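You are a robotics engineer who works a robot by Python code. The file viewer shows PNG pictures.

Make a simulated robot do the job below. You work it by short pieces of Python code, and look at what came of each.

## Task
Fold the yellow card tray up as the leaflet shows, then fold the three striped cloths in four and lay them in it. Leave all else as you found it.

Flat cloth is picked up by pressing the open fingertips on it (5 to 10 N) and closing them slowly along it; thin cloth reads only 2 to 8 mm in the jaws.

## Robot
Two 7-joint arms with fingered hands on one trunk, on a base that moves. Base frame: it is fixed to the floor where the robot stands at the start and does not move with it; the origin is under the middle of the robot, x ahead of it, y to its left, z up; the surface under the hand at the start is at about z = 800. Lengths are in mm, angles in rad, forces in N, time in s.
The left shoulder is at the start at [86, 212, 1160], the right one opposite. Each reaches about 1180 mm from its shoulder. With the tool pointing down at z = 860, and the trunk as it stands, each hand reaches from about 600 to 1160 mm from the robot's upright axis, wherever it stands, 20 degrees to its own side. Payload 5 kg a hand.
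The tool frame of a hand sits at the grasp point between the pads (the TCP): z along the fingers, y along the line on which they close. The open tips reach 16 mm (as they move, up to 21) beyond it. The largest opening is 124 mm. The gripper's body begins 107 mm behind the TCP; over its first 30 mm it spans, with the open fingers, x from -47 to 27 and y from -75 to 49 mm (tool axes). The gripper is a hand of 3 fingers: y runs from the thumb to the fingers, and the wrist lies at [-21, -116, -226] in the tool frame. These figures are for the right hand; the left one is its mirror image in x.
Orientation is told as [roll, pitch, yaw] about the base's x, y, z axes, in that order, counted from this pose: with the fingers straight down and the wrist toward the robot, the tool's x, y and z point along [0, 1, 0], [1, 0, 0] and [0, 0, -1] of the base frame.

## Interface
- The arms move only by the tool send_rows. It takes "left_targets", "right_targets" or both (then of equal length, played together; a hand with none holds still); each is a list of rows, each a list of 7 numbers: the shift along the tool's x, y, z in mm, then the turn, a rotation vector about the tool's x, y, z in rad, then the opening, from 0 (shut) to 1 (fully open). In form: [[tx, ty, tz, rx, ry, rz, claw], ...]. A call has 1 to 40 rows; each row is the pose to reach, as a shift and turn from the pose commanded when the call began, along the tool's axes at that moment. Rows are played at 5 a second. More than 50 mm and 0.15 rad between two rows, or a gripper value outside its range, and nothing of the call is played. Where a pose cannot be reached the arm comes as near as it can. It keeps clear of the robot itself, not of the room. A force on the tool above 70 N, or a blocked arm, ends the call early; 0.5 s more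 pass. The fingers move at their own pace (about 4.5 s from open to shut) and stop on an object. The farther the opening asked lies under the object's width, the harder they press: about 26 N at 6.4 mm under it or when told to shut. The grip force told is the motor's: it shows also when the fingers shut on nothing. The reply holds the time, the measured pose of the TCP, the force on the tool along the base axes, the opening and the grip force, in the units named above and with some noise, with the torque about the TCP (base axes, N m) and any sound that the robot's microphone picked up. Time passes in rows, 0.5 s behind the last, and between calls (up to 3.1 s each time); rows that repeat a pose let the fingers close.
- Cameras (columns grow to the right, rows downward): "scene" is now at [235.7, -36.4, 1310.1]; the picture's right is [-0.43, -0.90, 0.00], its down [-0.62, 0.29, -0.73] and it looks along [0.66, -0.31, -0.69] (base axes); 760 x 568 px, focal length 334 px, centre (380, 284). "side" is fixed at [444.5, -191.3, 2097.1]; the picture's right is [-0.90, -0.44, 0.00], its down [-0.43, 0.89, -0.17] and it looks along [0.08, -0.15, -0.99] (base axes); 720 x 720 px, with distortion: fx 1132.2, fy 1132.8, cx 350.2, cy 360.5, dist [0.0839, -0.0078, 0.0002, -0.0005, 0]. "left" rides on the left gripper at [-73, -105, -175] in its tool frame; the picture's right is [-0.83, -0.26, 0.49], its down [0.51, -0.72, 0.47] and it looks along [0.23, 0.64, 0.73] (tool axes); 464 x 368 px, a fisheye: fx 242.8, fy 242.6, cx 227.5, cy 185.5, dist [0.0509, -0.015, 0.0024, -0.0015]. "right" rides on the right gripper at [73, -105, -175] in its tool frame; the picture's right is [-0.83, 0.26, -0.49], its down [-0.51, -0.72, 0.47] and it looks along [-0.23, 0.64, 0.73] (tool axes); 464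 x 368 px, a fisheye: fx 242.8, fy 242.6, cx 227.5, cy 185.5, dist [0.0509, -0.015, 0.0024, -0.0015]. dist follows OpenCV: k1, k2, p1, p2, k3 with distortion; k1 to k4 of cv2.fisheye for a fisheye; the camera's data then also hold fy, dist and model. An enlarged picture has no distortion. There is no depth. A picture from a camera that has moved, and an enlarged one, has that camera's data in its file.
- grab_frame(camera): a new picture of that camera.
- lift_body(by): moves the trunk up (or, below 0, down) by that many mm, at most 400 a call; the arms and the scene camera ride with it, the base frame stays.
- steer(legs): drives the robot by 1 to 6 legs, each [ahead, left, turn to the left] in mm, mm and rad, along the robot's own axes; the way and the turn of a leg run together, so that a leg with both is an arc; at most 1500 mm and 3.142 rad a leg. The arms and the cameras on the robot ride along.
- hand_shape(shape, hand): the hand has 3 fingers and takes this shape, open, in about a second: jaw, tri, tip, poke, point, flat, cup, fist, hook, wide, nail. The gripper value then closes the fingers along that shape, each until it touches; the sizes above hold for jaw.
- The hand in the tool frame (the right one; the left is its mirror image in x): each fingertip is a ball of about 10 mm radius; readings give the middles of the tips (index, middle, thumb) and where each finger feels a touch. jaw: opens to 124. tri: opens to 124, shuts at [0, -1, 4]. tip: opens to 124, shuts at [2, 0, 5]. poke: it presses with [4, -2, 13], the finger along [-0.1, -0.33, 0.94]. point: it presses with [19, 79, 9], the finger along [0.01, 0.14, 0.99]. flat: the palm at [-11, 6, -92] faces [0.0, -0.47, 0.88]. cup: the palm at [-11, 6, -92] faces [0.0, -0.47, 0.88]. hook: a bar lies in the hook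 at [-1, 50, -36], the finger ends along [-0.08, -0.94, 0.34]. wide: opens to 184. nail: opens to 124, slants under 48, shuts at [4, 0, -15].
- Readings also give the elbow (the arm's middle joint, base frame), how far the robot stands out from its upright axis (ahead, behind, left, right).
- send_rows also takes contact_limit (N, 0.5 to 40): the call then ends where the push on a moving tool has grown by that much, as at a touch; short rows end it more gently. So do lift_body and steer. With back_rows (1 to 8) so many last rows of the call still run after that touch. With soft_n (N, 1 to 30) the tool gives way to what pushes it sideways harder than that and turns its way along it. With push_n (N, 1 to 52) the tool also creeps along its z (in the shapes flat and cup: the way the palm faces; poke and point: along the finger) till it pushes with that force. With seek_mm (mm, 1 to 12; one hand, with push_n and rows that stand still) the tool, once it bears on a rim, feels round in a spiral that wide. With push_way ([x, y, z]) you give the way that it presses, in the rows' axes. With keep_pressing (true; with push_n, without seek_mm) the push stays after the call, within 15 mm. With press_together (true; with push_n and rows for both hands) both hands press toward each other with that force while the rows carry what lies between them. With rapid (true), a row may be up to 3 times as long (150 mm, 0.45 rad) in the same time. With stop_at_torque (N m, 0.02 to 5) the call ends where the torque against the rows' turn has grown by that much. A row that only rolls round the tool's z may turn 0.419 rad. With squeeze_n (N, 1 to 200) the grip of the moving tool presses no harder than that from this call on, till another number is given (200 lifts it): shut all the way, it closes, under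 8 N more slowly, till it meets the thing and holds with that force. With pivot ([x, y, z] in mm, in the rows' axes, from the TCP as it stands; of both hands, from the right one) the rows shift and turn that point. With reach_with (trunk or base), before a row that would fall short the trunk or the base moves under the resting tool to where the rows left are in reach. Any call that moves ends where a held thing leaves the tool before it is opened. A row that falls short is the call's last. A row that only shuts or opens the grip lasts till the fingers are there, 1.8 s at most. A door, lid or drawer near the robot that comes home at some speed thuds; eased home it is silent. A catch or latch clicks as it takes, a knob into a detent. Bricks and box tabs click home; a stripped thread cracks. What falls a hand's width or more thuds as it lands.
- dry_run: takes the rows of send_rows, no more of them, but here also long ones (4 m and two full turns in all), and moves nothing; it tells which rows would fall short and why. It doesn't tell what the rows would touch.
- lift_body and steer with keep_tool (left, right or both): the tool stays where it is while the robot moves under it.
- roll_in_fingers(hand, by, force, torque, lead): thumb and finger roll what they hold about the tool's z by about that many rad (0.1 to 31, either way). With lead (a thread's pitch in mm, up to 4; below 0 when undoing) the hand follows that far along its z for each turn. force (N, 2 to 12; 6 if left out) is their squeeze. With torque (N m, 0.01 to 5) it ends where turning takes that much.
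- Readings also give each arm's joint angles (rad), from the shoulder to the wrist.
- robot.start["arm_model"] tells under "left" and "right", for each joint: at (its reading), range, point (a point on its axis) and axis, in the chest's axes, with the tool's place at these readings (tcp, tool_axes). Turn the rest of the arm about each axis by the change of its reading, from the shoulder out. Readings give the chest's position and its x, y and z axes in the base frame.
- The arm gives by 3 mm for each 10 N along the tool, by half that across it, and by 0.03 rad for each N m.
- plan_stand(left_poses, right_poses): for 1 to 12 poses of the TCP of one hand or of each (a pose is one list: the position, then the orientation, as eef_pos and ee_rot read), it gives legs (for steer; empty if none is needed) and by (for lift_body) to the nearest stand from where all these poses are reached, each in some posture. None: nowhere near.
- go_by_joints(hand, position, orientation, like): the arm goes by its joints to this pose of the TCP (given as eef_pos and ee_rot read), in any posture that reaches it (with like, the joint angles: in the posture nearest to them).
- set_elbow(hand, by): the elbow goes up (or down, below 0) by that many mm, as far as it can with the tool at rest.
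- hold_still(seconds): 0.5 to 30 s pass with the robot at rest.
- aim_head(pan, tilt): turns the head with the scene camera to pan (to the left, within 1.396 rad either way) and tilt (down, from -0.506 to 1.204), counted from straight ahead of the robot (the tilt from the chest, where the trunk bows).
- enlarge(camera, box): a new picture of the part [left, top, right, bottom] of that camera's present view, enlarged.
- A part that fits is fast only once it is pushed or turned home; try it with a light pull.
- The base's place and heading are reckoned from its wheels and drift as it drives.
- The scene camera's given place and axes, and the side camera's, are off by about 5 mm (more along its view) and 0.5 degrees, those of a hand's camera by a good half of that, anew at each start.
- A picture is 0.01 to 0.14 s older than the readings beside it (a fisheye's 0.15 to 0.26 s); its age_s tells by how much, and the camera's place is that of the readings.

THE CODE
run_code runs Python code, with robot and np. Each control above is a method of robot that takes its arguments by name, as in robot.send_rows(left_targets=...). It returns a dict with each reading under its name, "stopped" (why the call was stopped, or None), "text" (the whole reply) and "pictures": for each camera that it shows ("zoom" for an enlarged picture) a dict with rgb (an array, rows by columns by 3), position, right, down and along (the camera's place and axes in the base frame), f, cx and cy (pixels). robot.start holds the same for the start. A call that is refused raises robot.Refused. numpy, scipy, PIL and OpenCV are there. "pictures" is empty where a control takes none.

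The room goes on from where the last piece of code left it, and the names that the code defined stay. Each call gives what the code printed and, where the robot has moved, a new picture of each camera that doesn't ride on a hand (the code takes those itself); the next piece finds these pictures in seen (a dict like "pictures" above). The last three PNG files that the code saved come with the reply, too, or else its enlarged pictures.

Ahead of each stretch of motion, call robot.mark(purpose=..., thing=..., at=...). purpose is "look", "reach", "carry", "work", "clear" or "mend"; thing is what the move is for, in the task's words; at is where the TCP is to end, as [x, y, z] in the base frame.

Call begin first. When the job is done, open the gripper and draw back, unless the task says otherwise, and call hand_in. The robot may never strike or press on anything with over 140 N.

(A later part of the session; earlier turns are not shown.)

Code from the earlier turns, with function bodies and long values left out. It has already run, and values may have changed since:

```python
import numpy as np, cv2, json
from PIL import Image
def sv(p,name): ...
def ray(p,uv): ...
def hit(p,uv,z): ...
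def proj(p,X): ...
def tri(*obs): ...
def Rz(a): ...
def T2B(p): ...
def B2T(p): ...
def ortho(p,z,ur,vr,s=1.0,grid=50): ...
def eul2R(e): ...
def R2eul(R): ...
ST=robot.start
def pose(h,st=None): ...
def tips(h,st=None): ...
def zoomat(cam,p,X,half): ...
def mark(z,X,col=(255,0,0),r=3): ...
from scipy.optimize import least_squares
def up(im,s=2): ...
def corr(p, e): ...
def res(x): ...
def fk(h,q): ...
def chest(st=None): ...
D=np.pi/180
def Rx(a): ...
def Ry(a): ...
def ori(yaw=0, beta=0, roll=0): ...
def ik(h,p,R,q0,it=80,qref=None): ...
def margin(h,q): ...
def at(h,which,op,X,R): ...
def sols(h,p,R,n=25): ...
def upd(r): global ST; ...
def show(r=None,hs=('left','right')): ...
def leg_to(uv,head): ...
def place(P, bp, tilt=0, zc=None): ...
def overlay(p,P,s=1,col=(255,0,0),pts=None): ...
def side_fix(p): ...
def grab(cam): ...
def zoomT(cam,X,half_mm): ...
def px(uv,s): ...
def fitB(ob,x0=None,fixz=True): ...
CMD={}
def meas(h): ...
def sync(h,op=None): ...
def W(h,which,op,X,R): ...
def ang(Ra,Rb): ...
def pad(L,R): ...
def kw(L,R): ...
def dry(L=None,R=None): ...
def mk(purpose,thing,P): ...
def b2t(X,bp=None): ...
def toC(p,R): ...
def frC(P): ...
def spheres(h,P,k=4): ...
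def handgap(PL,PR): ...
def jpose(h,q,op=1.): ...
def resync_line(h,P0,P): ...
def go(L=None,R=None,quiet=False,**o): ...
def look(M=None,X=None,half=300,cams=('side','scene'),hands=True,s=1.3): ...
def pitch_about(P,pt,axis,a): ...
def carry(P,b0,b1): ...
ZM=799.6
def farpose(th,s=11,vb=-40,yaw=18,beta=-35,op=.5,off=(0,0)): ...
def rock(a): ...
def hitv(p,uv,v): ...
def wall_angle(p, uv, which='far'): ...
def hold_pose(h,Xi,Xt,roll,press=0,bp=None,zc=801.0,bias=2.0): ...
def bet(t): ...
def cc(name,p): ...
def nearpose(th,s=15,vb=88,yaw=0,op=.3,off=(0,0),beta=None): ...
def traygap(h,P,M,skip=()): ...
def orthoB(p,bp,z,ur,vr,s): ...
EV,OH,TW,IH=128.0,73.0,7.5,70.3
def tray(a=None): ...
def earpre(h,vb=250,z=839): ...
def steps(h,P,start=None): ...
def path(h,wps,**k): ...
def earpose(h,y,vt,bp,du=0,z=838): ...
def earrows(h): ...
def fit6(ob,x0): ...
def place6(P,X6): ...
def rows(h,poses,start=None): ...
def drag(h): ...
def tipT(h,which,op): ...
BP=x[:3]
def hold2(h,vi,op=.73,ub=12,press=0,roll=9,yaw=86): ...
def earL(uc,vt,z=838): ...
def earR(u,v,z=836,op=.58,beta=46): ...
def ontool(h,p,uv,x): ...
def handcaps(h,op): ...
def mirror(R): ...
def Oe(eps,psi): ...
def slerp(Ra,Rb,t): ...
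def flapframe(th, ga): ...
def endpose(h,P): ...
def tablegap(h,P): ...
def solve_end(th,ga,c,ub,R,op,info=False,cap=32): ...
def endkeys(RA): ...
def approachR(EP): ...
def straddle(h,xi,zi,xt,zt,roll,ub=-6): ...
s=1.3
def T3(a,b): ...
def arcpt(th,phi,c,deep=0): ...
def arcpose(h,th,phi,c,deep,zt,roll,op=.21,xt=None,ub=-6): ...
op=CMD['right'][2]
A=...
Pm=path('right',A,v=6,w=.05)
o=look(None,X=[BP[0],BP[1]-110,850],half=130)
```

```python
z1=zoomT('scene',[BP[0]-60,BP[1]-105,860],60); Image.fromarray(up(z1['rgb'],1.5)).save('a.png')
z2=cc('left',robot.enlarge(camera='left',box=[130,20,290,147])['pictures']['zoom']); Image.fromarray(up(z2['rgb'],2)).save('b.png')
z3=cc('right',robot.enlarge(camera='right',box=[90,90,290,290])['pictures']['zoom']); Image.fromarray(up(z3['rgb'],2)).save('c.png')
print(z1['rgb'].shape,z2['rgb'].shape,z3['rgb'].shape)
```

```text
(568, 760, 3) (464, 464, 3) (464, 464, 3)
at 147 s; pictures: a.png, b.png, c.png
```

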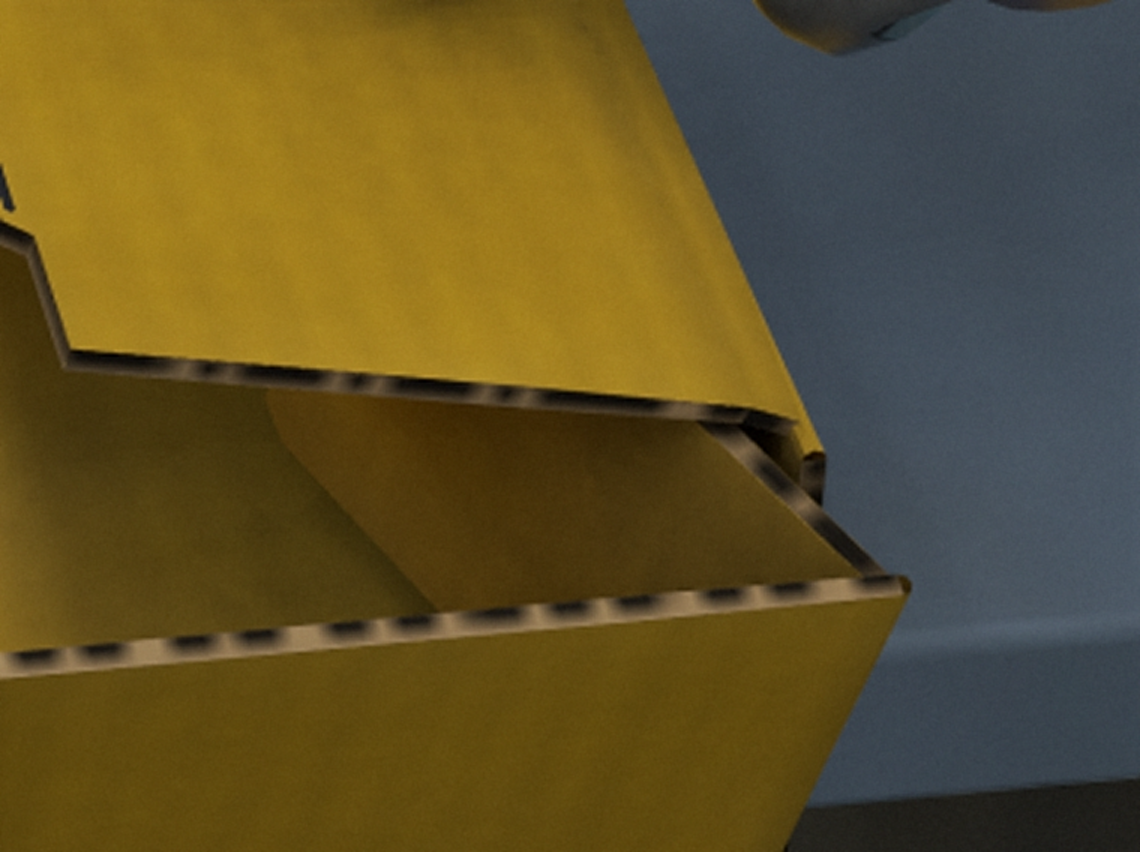

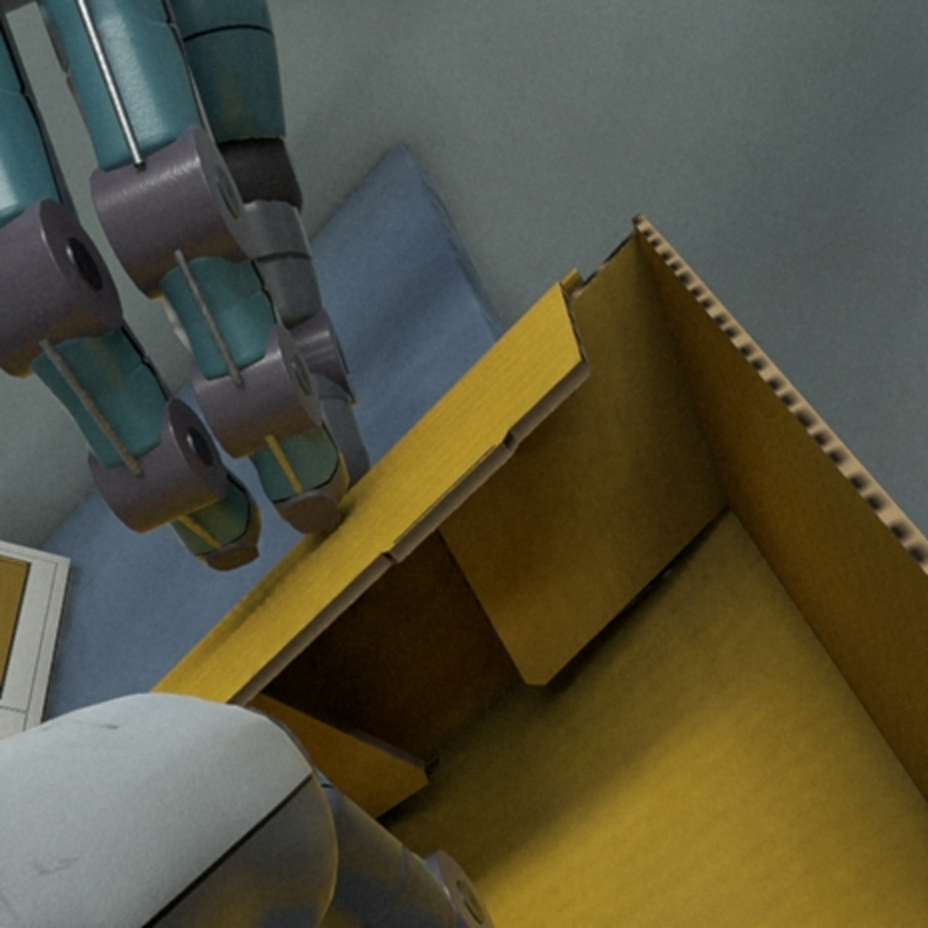

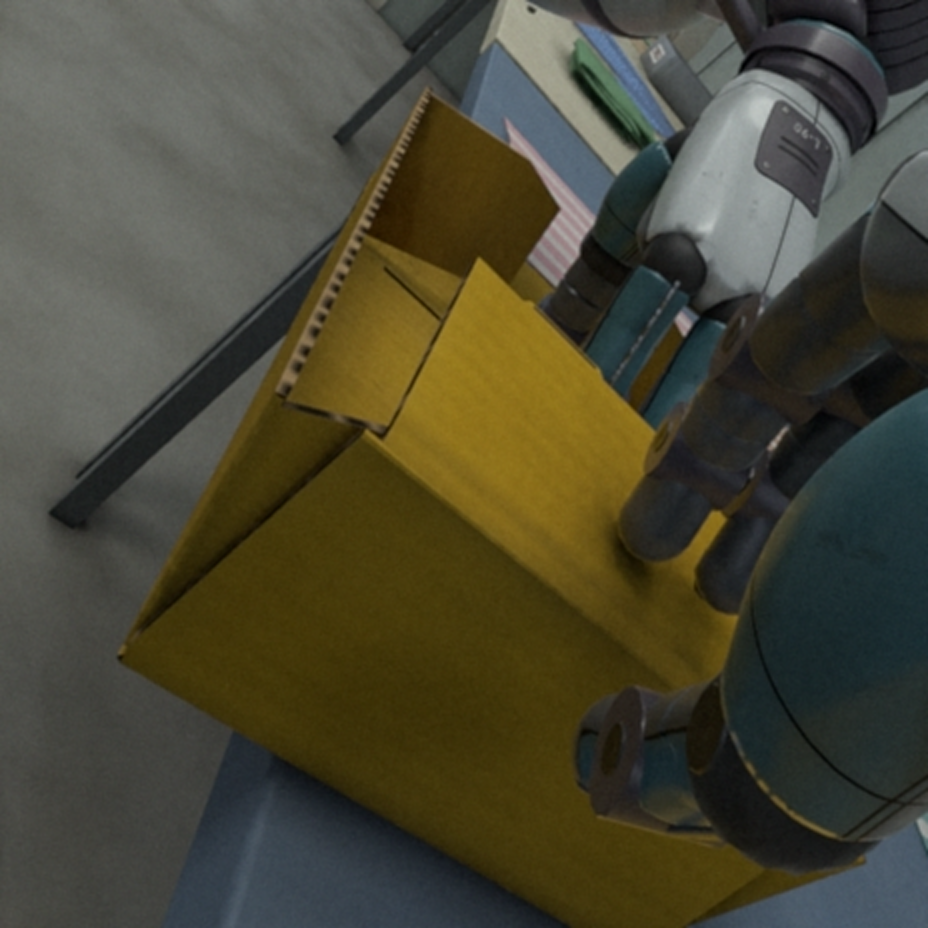

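```python
KK=[straddle('right',28,93,-24,71,-17,-9),straddle('right',52,113,-25,72,-16,-8),straddle('right',80,127,-23,69,-15,-7),straddle('right',89,113,-18,55,-15,-7),straddle('right',81,93,-17,42,-15,-7),straddle('right',76,70,-16,38,-14,-7)]
Ms=[(95,73),(95,60),(92,50),(87,62),(86,82),(86,104)]
for P,(th,ga) in zip(KK,Ms):
    M=place(tray({'far':77,'near':77,'R':th,'R2':ga,'farR':95,'nearR':95,'farL':72,'nearL':72}),BP,zc=ZM)
    print(P[0].round(1),(R2eul(P[1])/D).round(1),round(P[2],3),handgap(CMD['left'],P),traygap('right',P,M),traygap('right',P,M,skip=('Rin',)),tablegap('right',P))
Pm=path('right',KK,v=10,w=.06); print(len(Pm)); dry(R=Pm)
```

```text
[ 35.5  54.1 886.8] [-17.  -26.7  89.9] 0.291 (np.float64(91.6), 'middle0', 'middle1') (0.1, 'index2', 'Rin') (11.4, 'index2', 'Rtop') (62.1, 'thumb3')
[ 36.6  65.2 897.3] [-16.  -30.4  89.9] 0.543 (np.float64(79.9), 'middle0', 'middle2') (2.7, 'index2', 'Rin') (19.7, 'thumb3', 'R') (63.1, 'thumb3')
[ 37.9  80.4 902.3] [-15.  -31.   89.9] 0.797 (np.float64(61.2), 'middle0', 'middle2') (6.8, 'index2', 'Rin') (13.9, 'thumb3', 'R') (60.1, 'thumb3')
[ 37.9  87.5 888.3] [-15.  -30.1  89.9] 0.825 (np.float64(46.9), 'middle0', 'middle2') (3.6, 'thumb3', 'R') (3.6, 'thumb3', 'R') (46.1, 'thumb3')
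[ 37.8  83.9 872. ] [-15.  -29.3  89.9] 0.733 (np.float64(45.0), 'middle0', 'middle2') (0.3, 'index2', 'Rin') (2.6, 'thumb3', 'R') (33.1, 'thumb3')
[ 37.9  82.6 858.9] [-14.  -21.1  89.9] 0.626 (np.float64(38.7), 'middle0', 'middle2') (-3.1, 'index2', 'Rin') (1.9, 'thumb3', 'R') (29.1, 'thumb3')
18
dry: every row is in reach
right fingertips at the last pose, as now bent (base frame): [[481.0, -180.0, 863.0], [501.0, -193.0, 867.0], [469.0, -230.0, 847.0]]
at 147 s; pictures: scene, side
```

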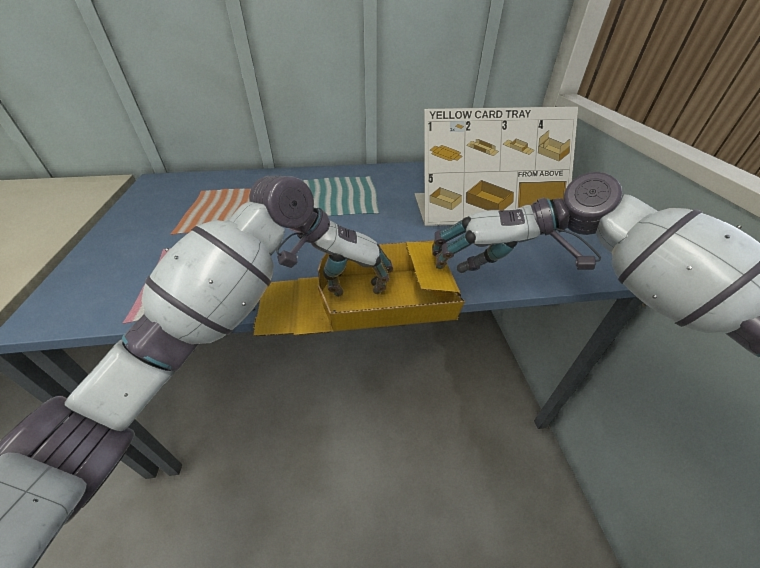

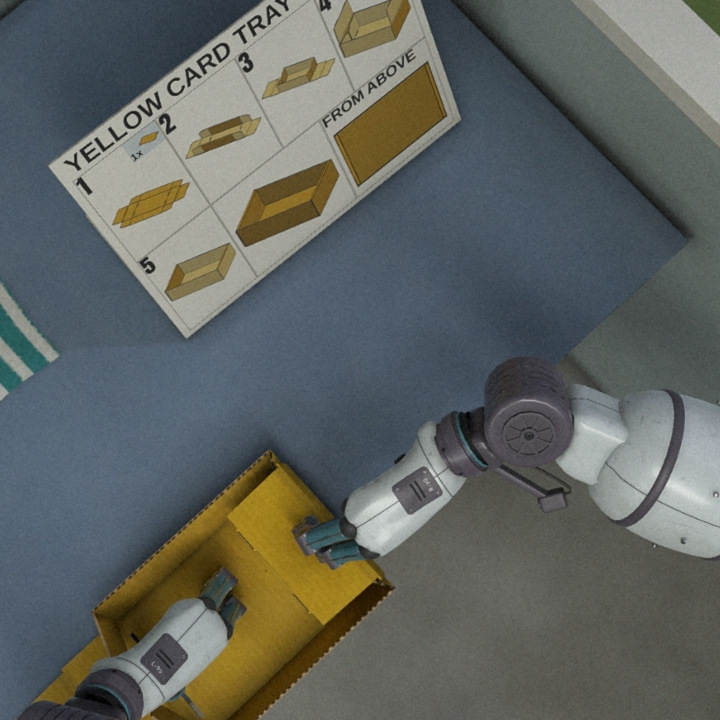

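```python
Pm=path('right',KK[:3],v=10,w=.06,do=.055); print(len(Pm))
mk('mend','right inner flap of the tray',Pm); r=go(R=Pm)
rel=lambda h:((B2T(tips(h))-[BP[0],BP[1],ZM])*[1,1 if h=='right' else -1,1]+[0,128,0]).round(1)
print(rel('right'))
o=look(None,X=[BP[0],BP[1]-110,860],half=140)
```

```text
13
t 151.0 stopped None
  left T [ 55.4 248.8 818.1] rpy [  7.3  -0.7 -86.7] F [ 0.5  1.9 20.5] w 62.1 g 0.1 elb [-266.  638.  877.]
  right T [ 37.9  81.4 903. ] rpy [-15.2 -31.   89.8] F [-0.7 -0.9  0.1] w 100.3 g 0.0 elb [-401. -308.  966.]
   > left_touch: [[-15.0, 42.8, 16.2], -, [-5.2, -47.5, 15.4]]
   > right_touch: [-, -, [1.2, -56.1, 5.7]]
   > right joints allow a turn about the tool's z of: [0.698, -2.269]
[[ -7.3  81.8 127.6]
 [ 17.3  78.4 133.3]
 [  0.3 -26.3  67.1]]
at 152 s; pictures: scene, side, a.png, b.png, c.png
```

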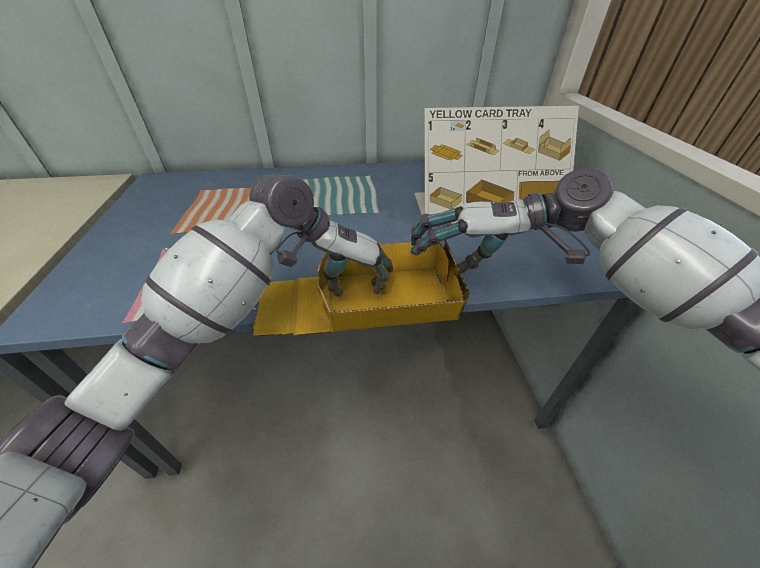

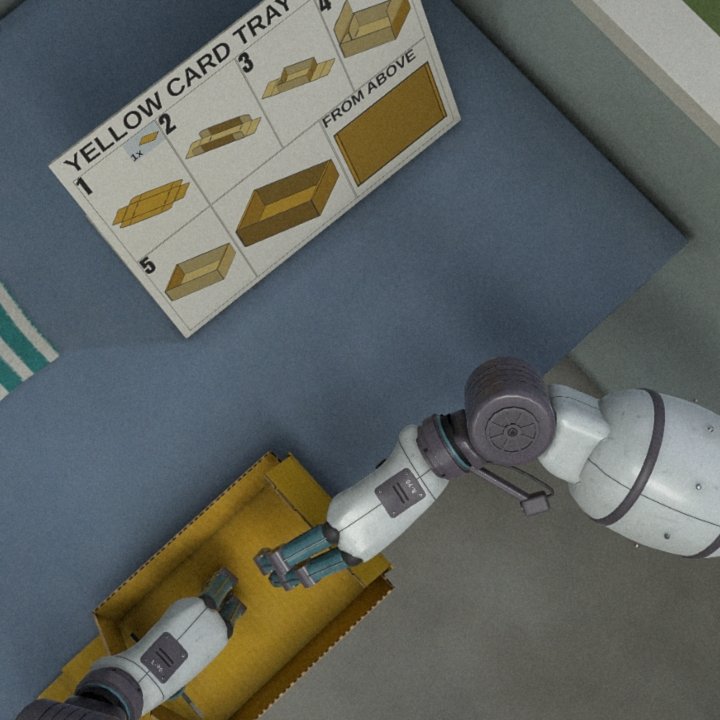

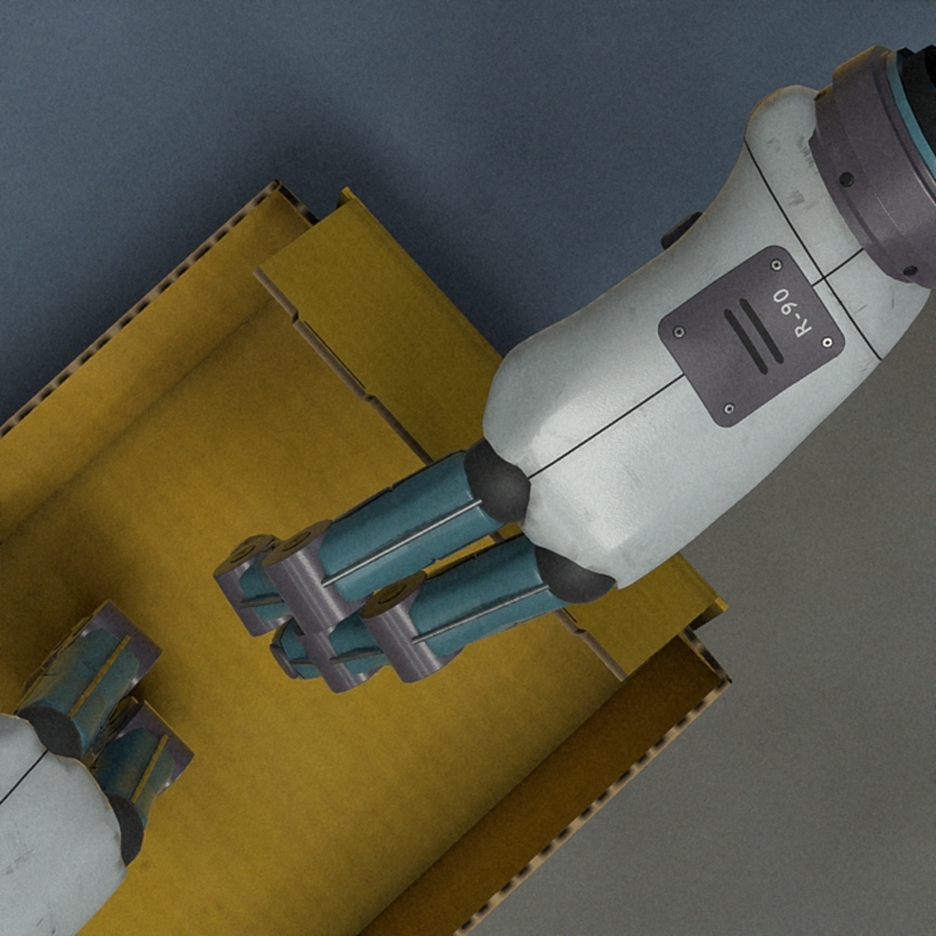

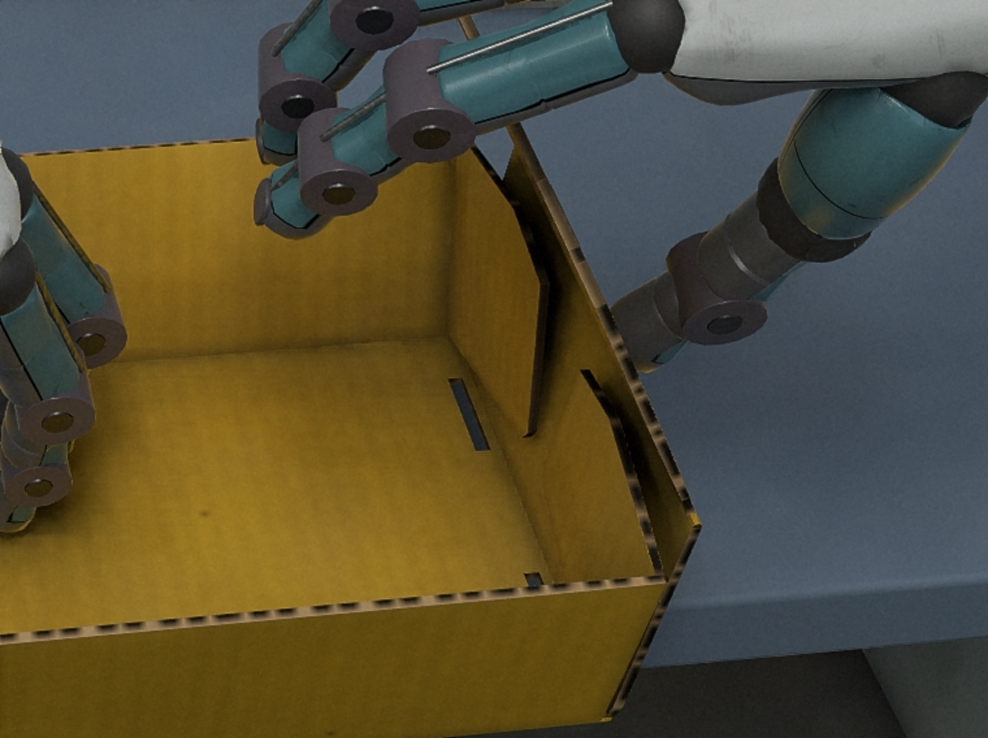

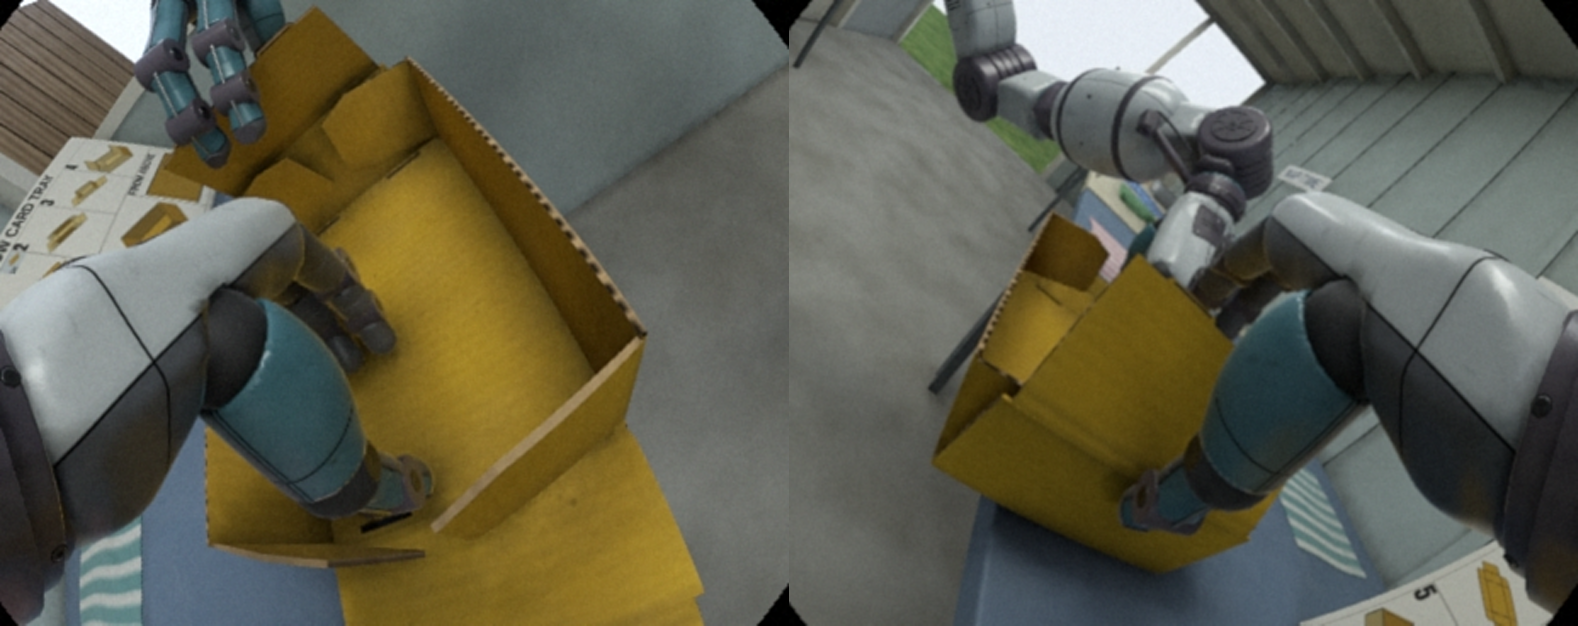

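```python
def fit_end(o,obs,m='R',x0=(80,40)):
    # obs: (cam, part, corner index, pixel, scale)
    def f(x):
        M=place(tray({m:x[0],m+'2':x[1]}),BP,zc=ZM); r=[]
        for c,k,i,uv,s in obs:
            p=o[c]; X=T2B(M[k][i]); r+=list((proj(p,X)[0]-np.ravel(px(uv,s)))*np.linalg.norm(X-p['position'])/p['f'])
        return np.array(r)
    s_=least_squares(f,x0); return s_.x.round(1),s_.fun.round(1)
print(fit_end(o,[('side','Rin',1,(257,271),1.3),('side','Rin',2,(623,679),1.3),('side','R',1,(347,189),1.3),('side','R',2,(727,606),1.3),('scene','R',2,(698,524),1.3)]))
M=place(tray({'far':77,'near':77,'R':80,'R2':35,'farR':88,'nearR':88,'farL':72,'nearL':72}),BP,zc=ZM)
o2_=look(M,X=[BP[0],BP[1]-110,860],half=140)
```

```text
(array([81.2, 38. ]), array([ 2.1,  1.4,  1.4,  2.3,  2.6,  1.4,  1.3,  2.7, -0.4,  3.8]))
at 152 s; pictures: a.png, b.png, c.png
```

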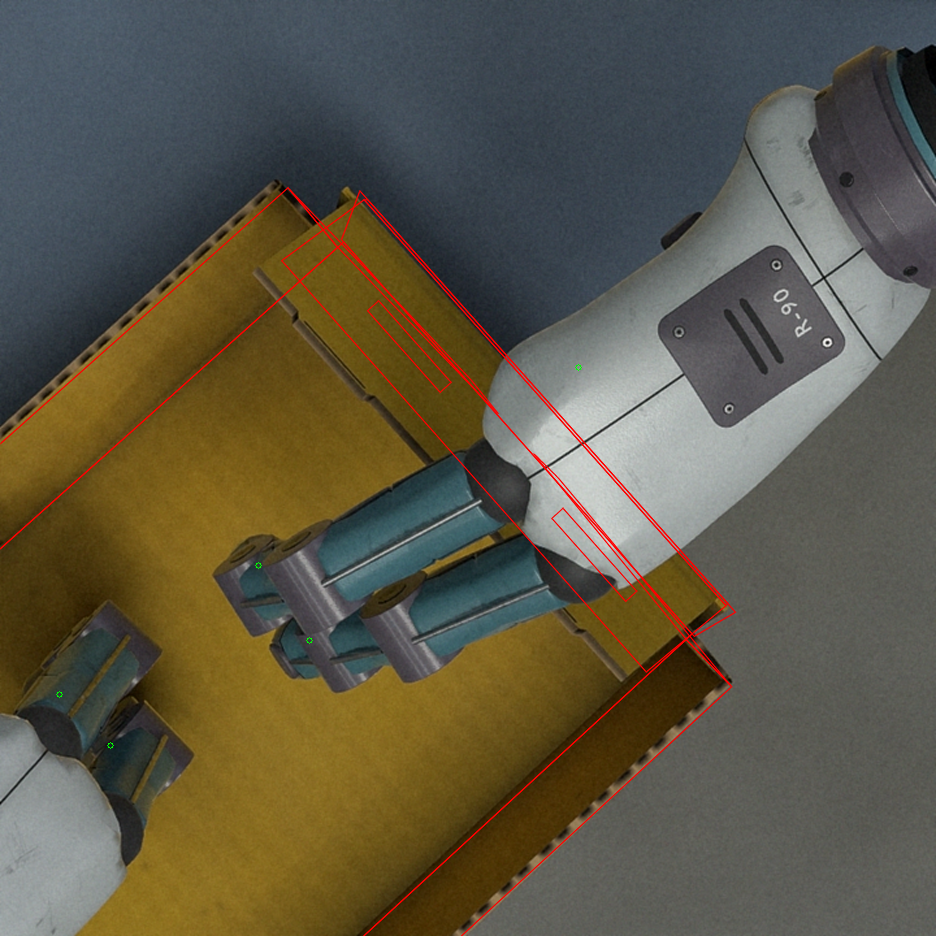

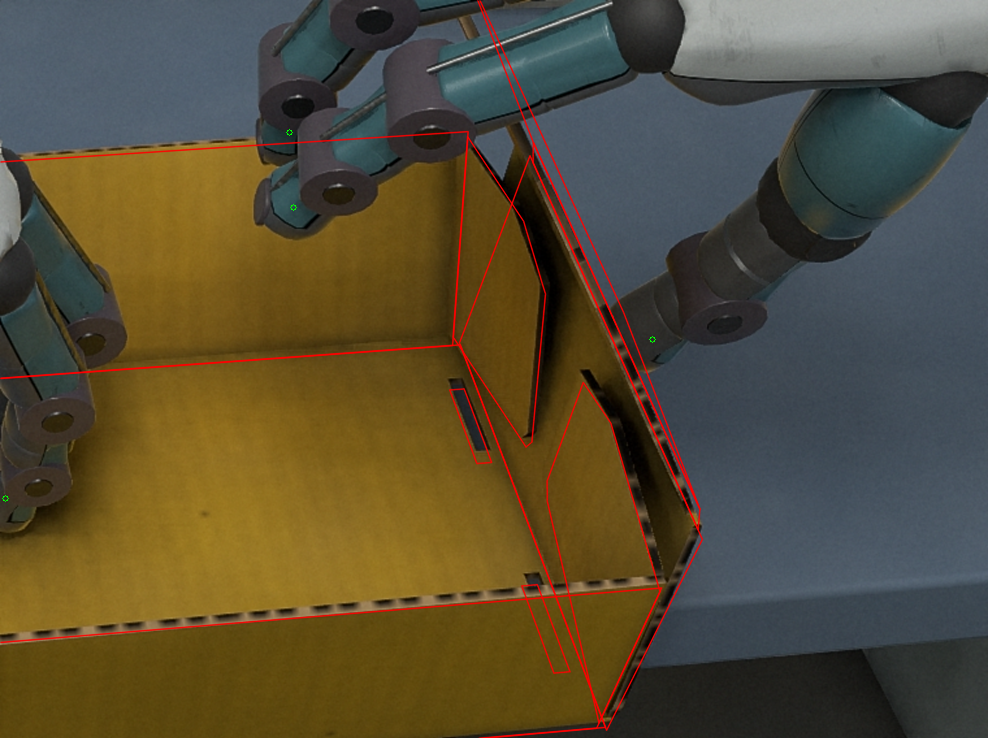

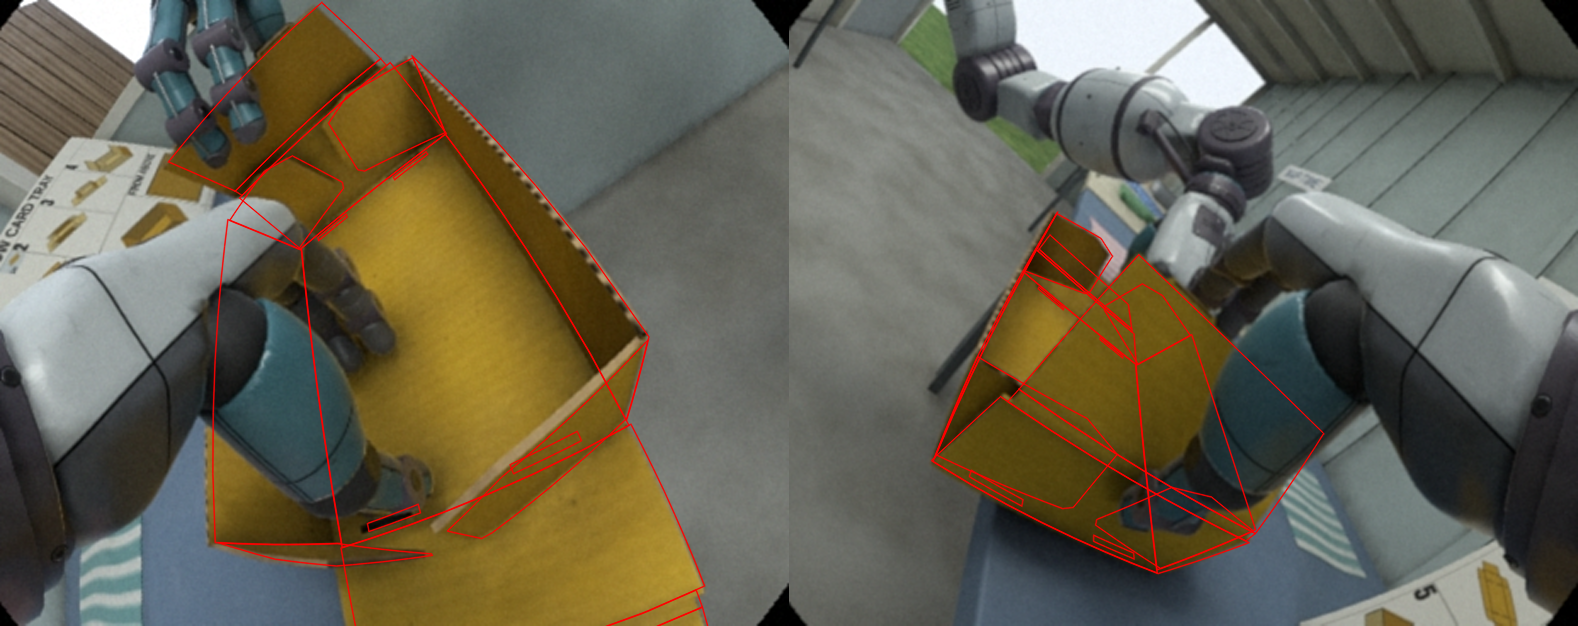

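```python
BP=np.array([39.5,182.2,0.]); DV={'right':3.4,'left':0}
def strad2(h,xi,zi,xt,zt,roll,ub=-7):
    op=(np.hypot(xi-xt,zi-zt)-21)/128
    dx,dz=xi-xt,zi-zt; L=np.hypot(dx,dz); ex,ez=dx/L,dz/L
    return straddle(h,xi-DV[h]-2.2*op*ex,zi+.5-2.2*op*ez,xt-DV[h]+4.1*op*ex,zt+.5+4.1*op*ez,roll,ub)
def edgekey(h,th,phi,beta,roll,nu=None,c=None,ub=-7,deep=0):
    o2,d,n=flapframe(th,phi-th); o2=np.array([o2[1]+EV,o2[2]-ZM]); d=d[1:]; n=n[1:]
    X=o2+d*IH+(10.5-deep)*np.array([np.sin(nu*D),np.cos(nu*D)]) if c is None else o2+d*c+n*(11.5-deep)
    zt=40
    for _ in range(5):
        xt=-11.5/np.sin(th*D)-min(zt,75)/np.tan(th*D); zt=X[1]-(X[0]-xt)*np.tan(beta*D)
    print(phi,'index',X.round(1),'thumb %.1f %.1f'%(xt,zt))
    return strad2(h,X[0],X[1],xt,zt,roll,ub)
E=[strad2('right',70,150,-20,66,-19),strad2('right',47,153,-17,70,-24)]
EK=[(126,52,-25,28,None),(140,45,-24,33,None),(155,37,-22,40,None),(170,29,-19,47,None),(185,21,-16,54,None),(200,13,-14,58,None),(215,8,-13,None,63),(230,4,-12,None,52),(245,0,-11,None,42)]
E+=[edgekey('right',86,*k) for k in EK]
for P,phi in zip(E,[121,124]+[k[0] for k in EK]):
    M=place(tray({'far':77,'near':77,'R':86,'R2':phi-86,'farR':90,'nearR':90,'farL':72,'nearL':72}),BP,zc=ZM)
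    print(phi,P[0].round(1),(R2eul(P[1])/D).round(1),round(P[2],3),handgap(CMD['left'],P),traygap('right',P,M,skip=('R',)),tablegap('right',P))
Pm=path('right',E,v=10,w=.07); print(len(Pm)); dry(R=Pm[:40])
```

```text
126 index [ 43.2 146.2] thumb -16.4 69.8
140 index [ 57.4 133.7] thumb -15.8 60.5
155 index [ 69.2 117. ] thumb -15.3 53.4
170 index [76.4 98.1] thumb -14.8 47.5
185 index [78.8 78.1] thumb -14.5 42.3
200 index [75.9 58.9] thumb -14.2 38.1
215 index [59.6 49.8] thumb -14.3 39.4
230 index [44.1 43.2] thumb -14.3 39.1
245 index [30.3 41.5] thumb -14.4 41.5
121 [ 39.1  72.8 912.8] [-19.  -44.9  90. ] 0.796 (np.float64(83.8), 'middle0', 'index2') (5.0, 'thumb3', 'Rtop') (59.8, 'thumb3')
124 [ 38.3  61.6 915.9] [-24. -55.  90.] 0.653 (np.float64(104.7), 'middle0', 'index2') (2.2, 'thumb3', 'Rtop') (63.6, 'thumb3')
126 [ 38.2  59.8 912.4] [-25.  -54.9  90. ] 0.591 (np.float64(104.8), 'middle0', 'index2') (-2.0, 'index2', 'Rin') (63.3, 'thumb3')
140 [ 38.3  67.9 902. ] [-24.  -47.7  90. ] 0.643 (np.float64(87.6), 'middle0', 'index2') (-2.4, 'index2', 'Rin') (53.9, 'thumb3')
155 [ 38.6  74.9 890.5] [-22.  -39.5  90. ] 0.66 (np.float64(71.3), 'middle0', 'index2') (-2.8, 'index2', 'Rin') (46.6, 'thumb3')
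170 [ 39.   79.5 878.4] [-19.  -31.3  90. ] 0.65 (np.float64(56.4), 'middle0', 'middle2') (-3.2, 'index2', 'Rin') (40.4, 'thumb3')
185 [ 39.4  81.7 865.9] [-16.  -23.1  90. ] 0.615 (np.float64(43.9), 'middle0', 'middle2') (-3.5, 'index2', 'Rin') (34.8, 'thumb3')
200 [ 39.7  81.1 854.2] [-14.  -15.1  90. ] 0.557 (np.float64(35.8), 'middle0', 'middle1') (-3.6, 'index2', 'Rin') (30.2, 'thumb3')
215 [ 39.8  73.3 850.3] [-13.  -10.5  90. ] 0.418 (np.float64(42.1), 'middle0', 'middle1') (-1.5, 'index2', 'Rin') (31.2, 'thumb3')
230 [ 40.   65.8 846.6] [-12.  -7.  90.] 0.292 (np.float64(50.9), 'middle0', 'middle1') (-2.1, 'index2', 'Rin') (30.8, 'thumb3')
245 [ 40.1  59.1 846.6] [-11.   -3.7  90. ] 0.185 (np.float64(55.9), 'middle0', 'middle0') (-2.5, 'index2', 'Rin') (33.1, 'thumb3')
26
dry: every row is in reach
right fingertips at the last pose, as now bent (base frame): [[486.0, -173.0, 844.0], [508.0, -183.0, 849.0], [446.0, -285.0, 840.0]]
at 152 s; pictures: scene, side
```

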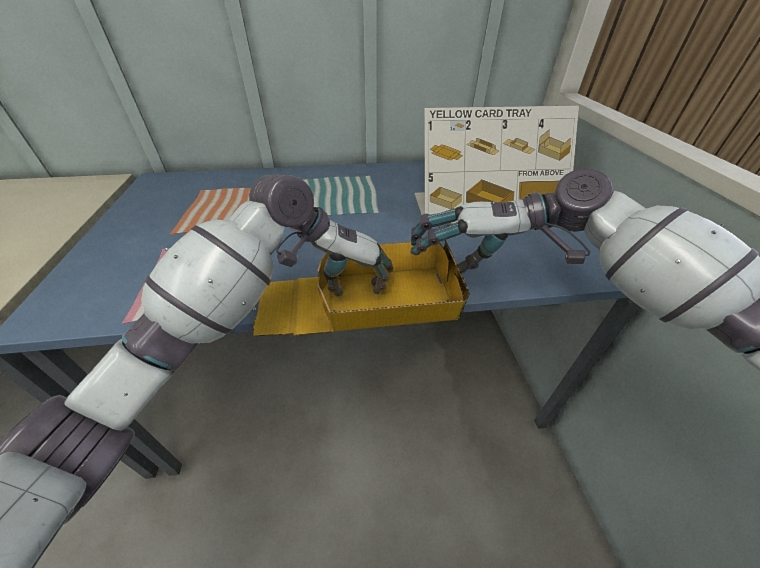

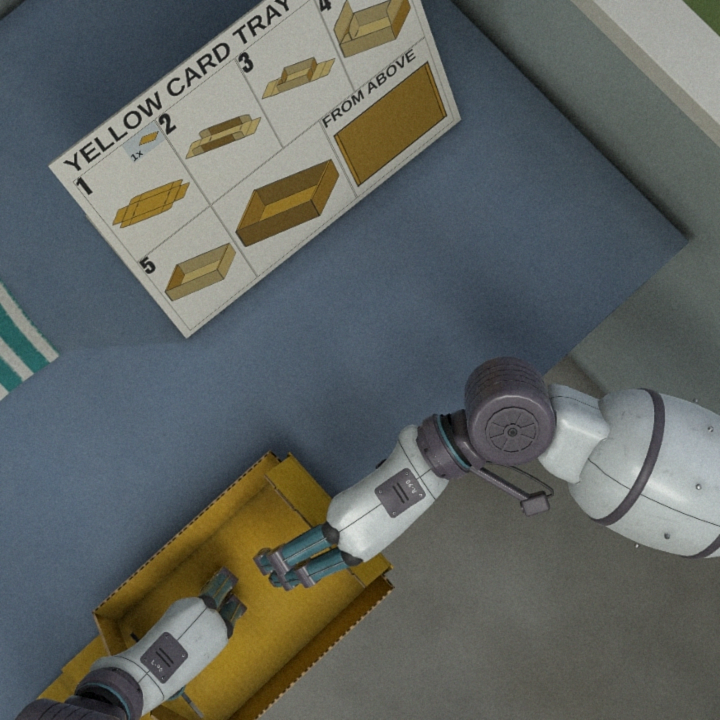

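```python
Pm=path('right',E[:4],v=10,w=.07,do=.04); print(len(Pm))
mk('work','right inner flap of the tray',Pm); r=go(R=Pm)
print(rel('right'))
M=place(tray({'far':77,'near':77,'R':86,'R2':54,'farR':90,'nearR':90,'farL':72,'nearL':72}),BP,zc=ZM)
o=look({k:M[k] for k in('R','Rin')},X=[BP[0],BP[1]-110,880],half=140)
```

```text
13
t 154.8 stopped None
  left T [ 55.3 248.8 818.3] rpy [  7.3  -0.8 -86.7] F [-0.3  2.3 20.7] w 61.8 g 0.0 elb [-266.  638.  877.]
  right T [ 37.9  68.2 902. ] rpy [-24.4 -47.6  90.5] F [-0.7 -1.3  0.2] w 93.1 g 4.6 elb [-452. -299.  906.]
   > left_touch: [[-13.5, 43.5, 16.2], -, [-4.7, -46.9, 16.3]]
   > right_touch: [-, -, [1.1, -45.7, 10.6]]
   > right joints allow a turn about the tool's z of: [1.396, -2.094]
[[ -7.1  54.7 135.7]
 [ 14.9  49.7 142.9]
 [  1.  -19.1  59.9]]
at 156 s; pictures: scene, side, a.png, b.png, c.png
```

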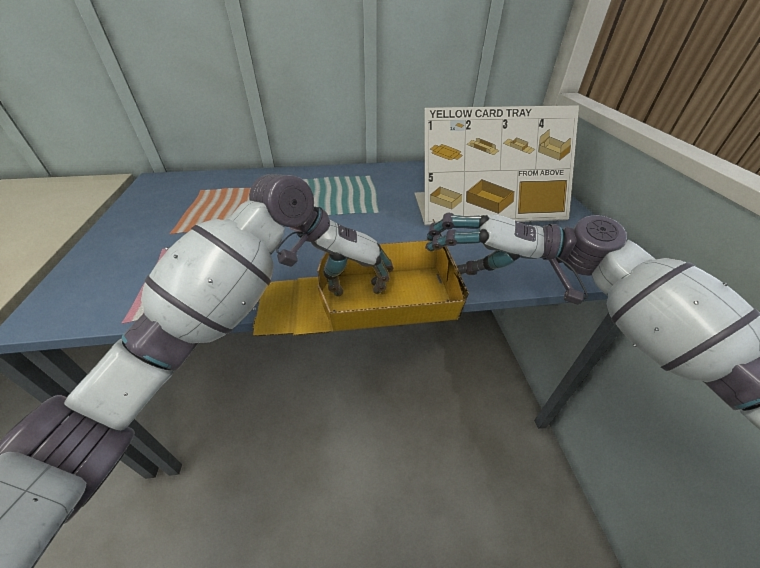

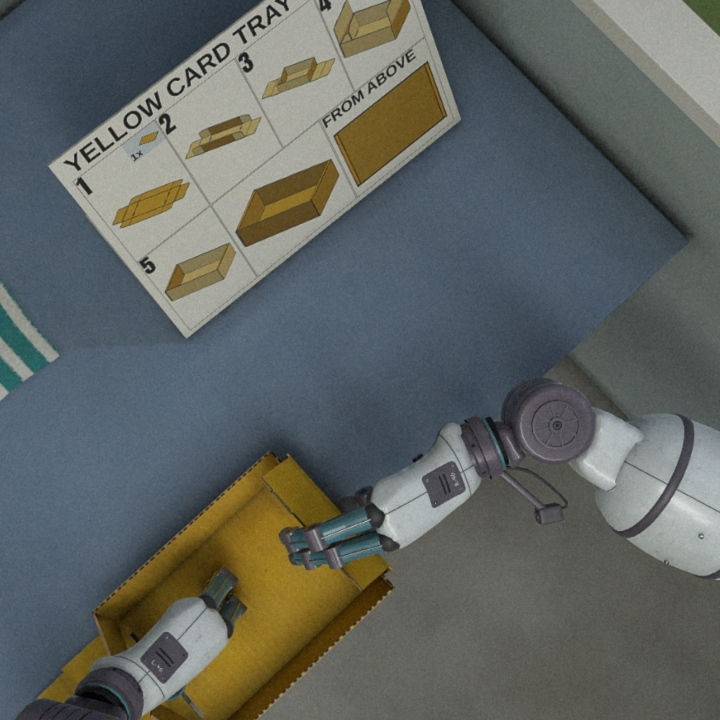

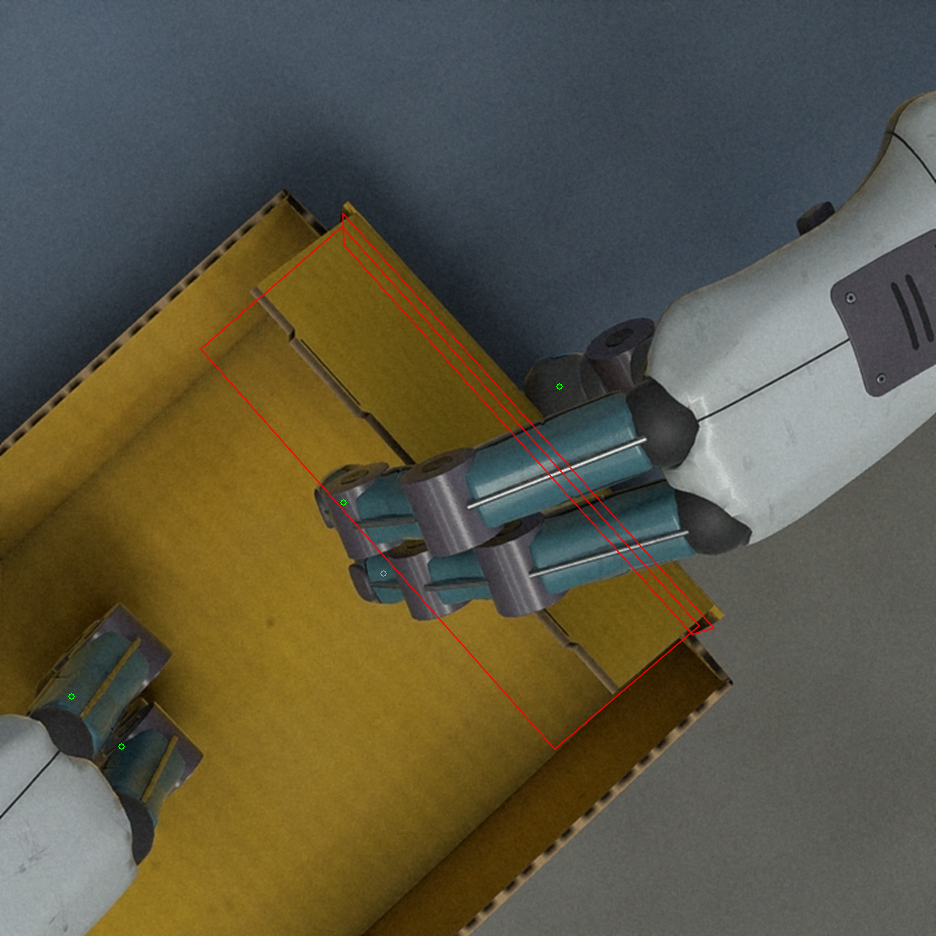

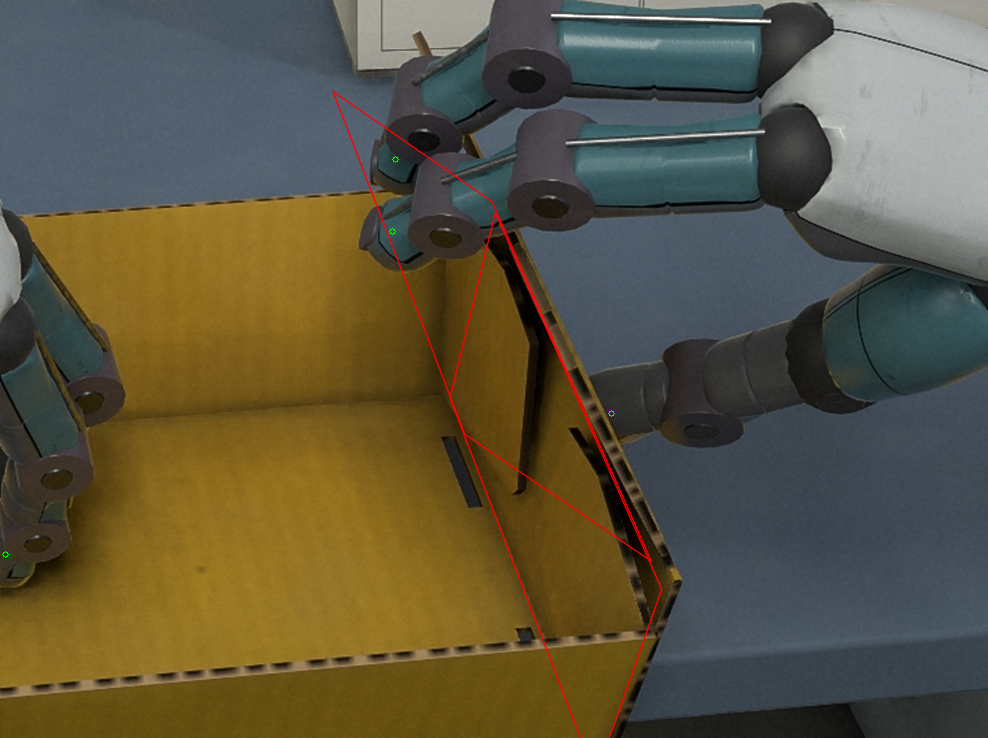

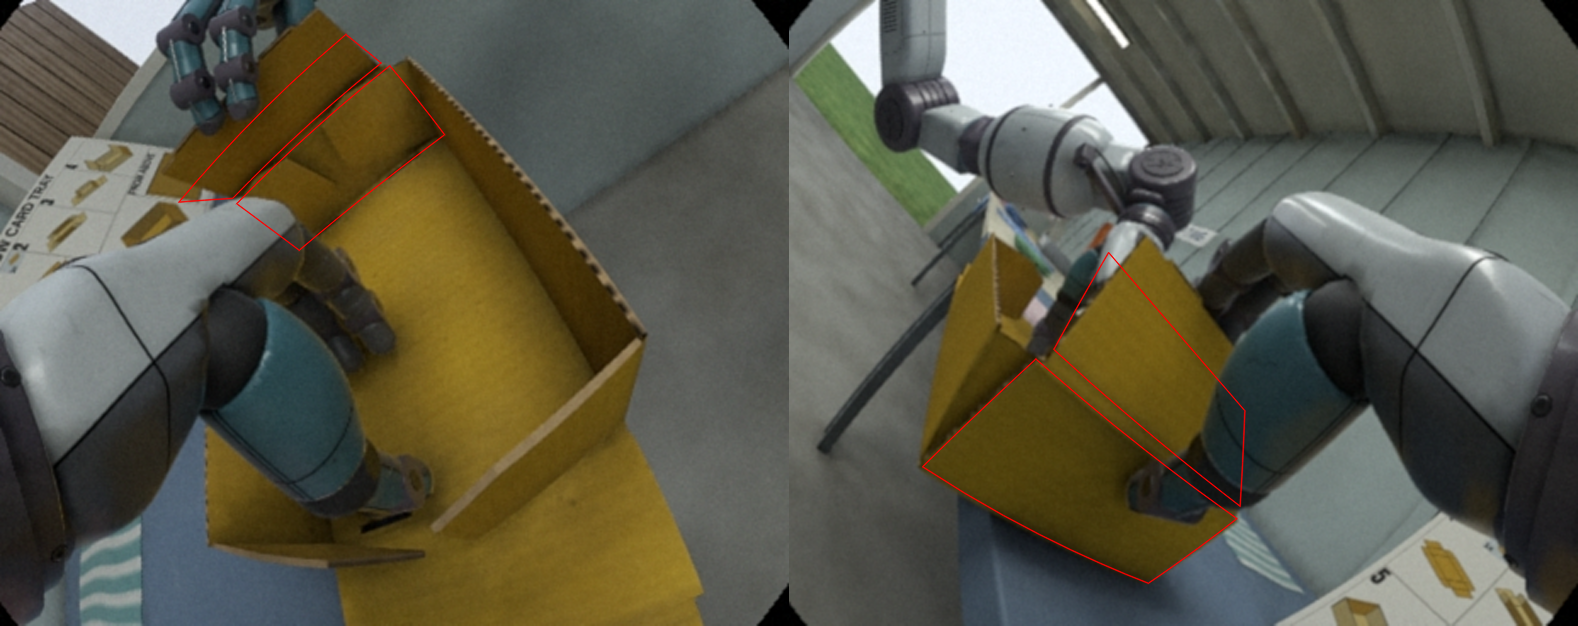

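```python
print(fit_end(o,[('side','Rin',1,(253,291),1.3),('side','Rin',2,(614,691),1.3),('side','R',1,(349,205),1.3),('side','R',2,(721,612),1.3),('scene','R',2,(679,580),1.3)]))
print('flap far',T3((253,291),(418,36)))
print('outer near',T3((721,612),(679,580)))
print('index',T3((376,580),(392,237)))
print(ST['right_fingertips'],ST['right_width'])
z1=zoomT('scene',[BP[0],BP[1]-100,915],75); Image.fromarray(overlay(z1,{},1.4,pts=B2T(tips('right')))).save('a.png')
z2=zoomT('side',[BP[0],BP[1]-100,915],75); Image.fromarray(overlay(z2,{},1.3,pts=B2T(tips('right')))).save('b.png')
z3=cc('left',robot.enlarge(camera='left',box=[70,0,230,127])['pictures']['zoom']); Image.fromarray(overlay(z3,{},2,pts=B2T(tips('right')))).save('c.png')
```

```text
(array([82.7, 38.7]), array([ 0.9,  0.1,  0.2,  1.1,  1.1, -0.4,  0.8,  1.7, -0.6,  2.3]))
flap far (array([ 75.9,  29. , 141.5]), [0.5, 0.5])
outer near (array([-80.8, -10. ,  73.8]), [0.2, 0.2])
index (array([ -7.6,  56.2, 134.7]), [1.4, 1.4])
[[7.9, 52.1, 4.8], [-15.7, 53.9, 6.0], [-0.4, -53.7, 4.8]] 93.1
at 156 s; pictures: a.png, b.png, c.png
```

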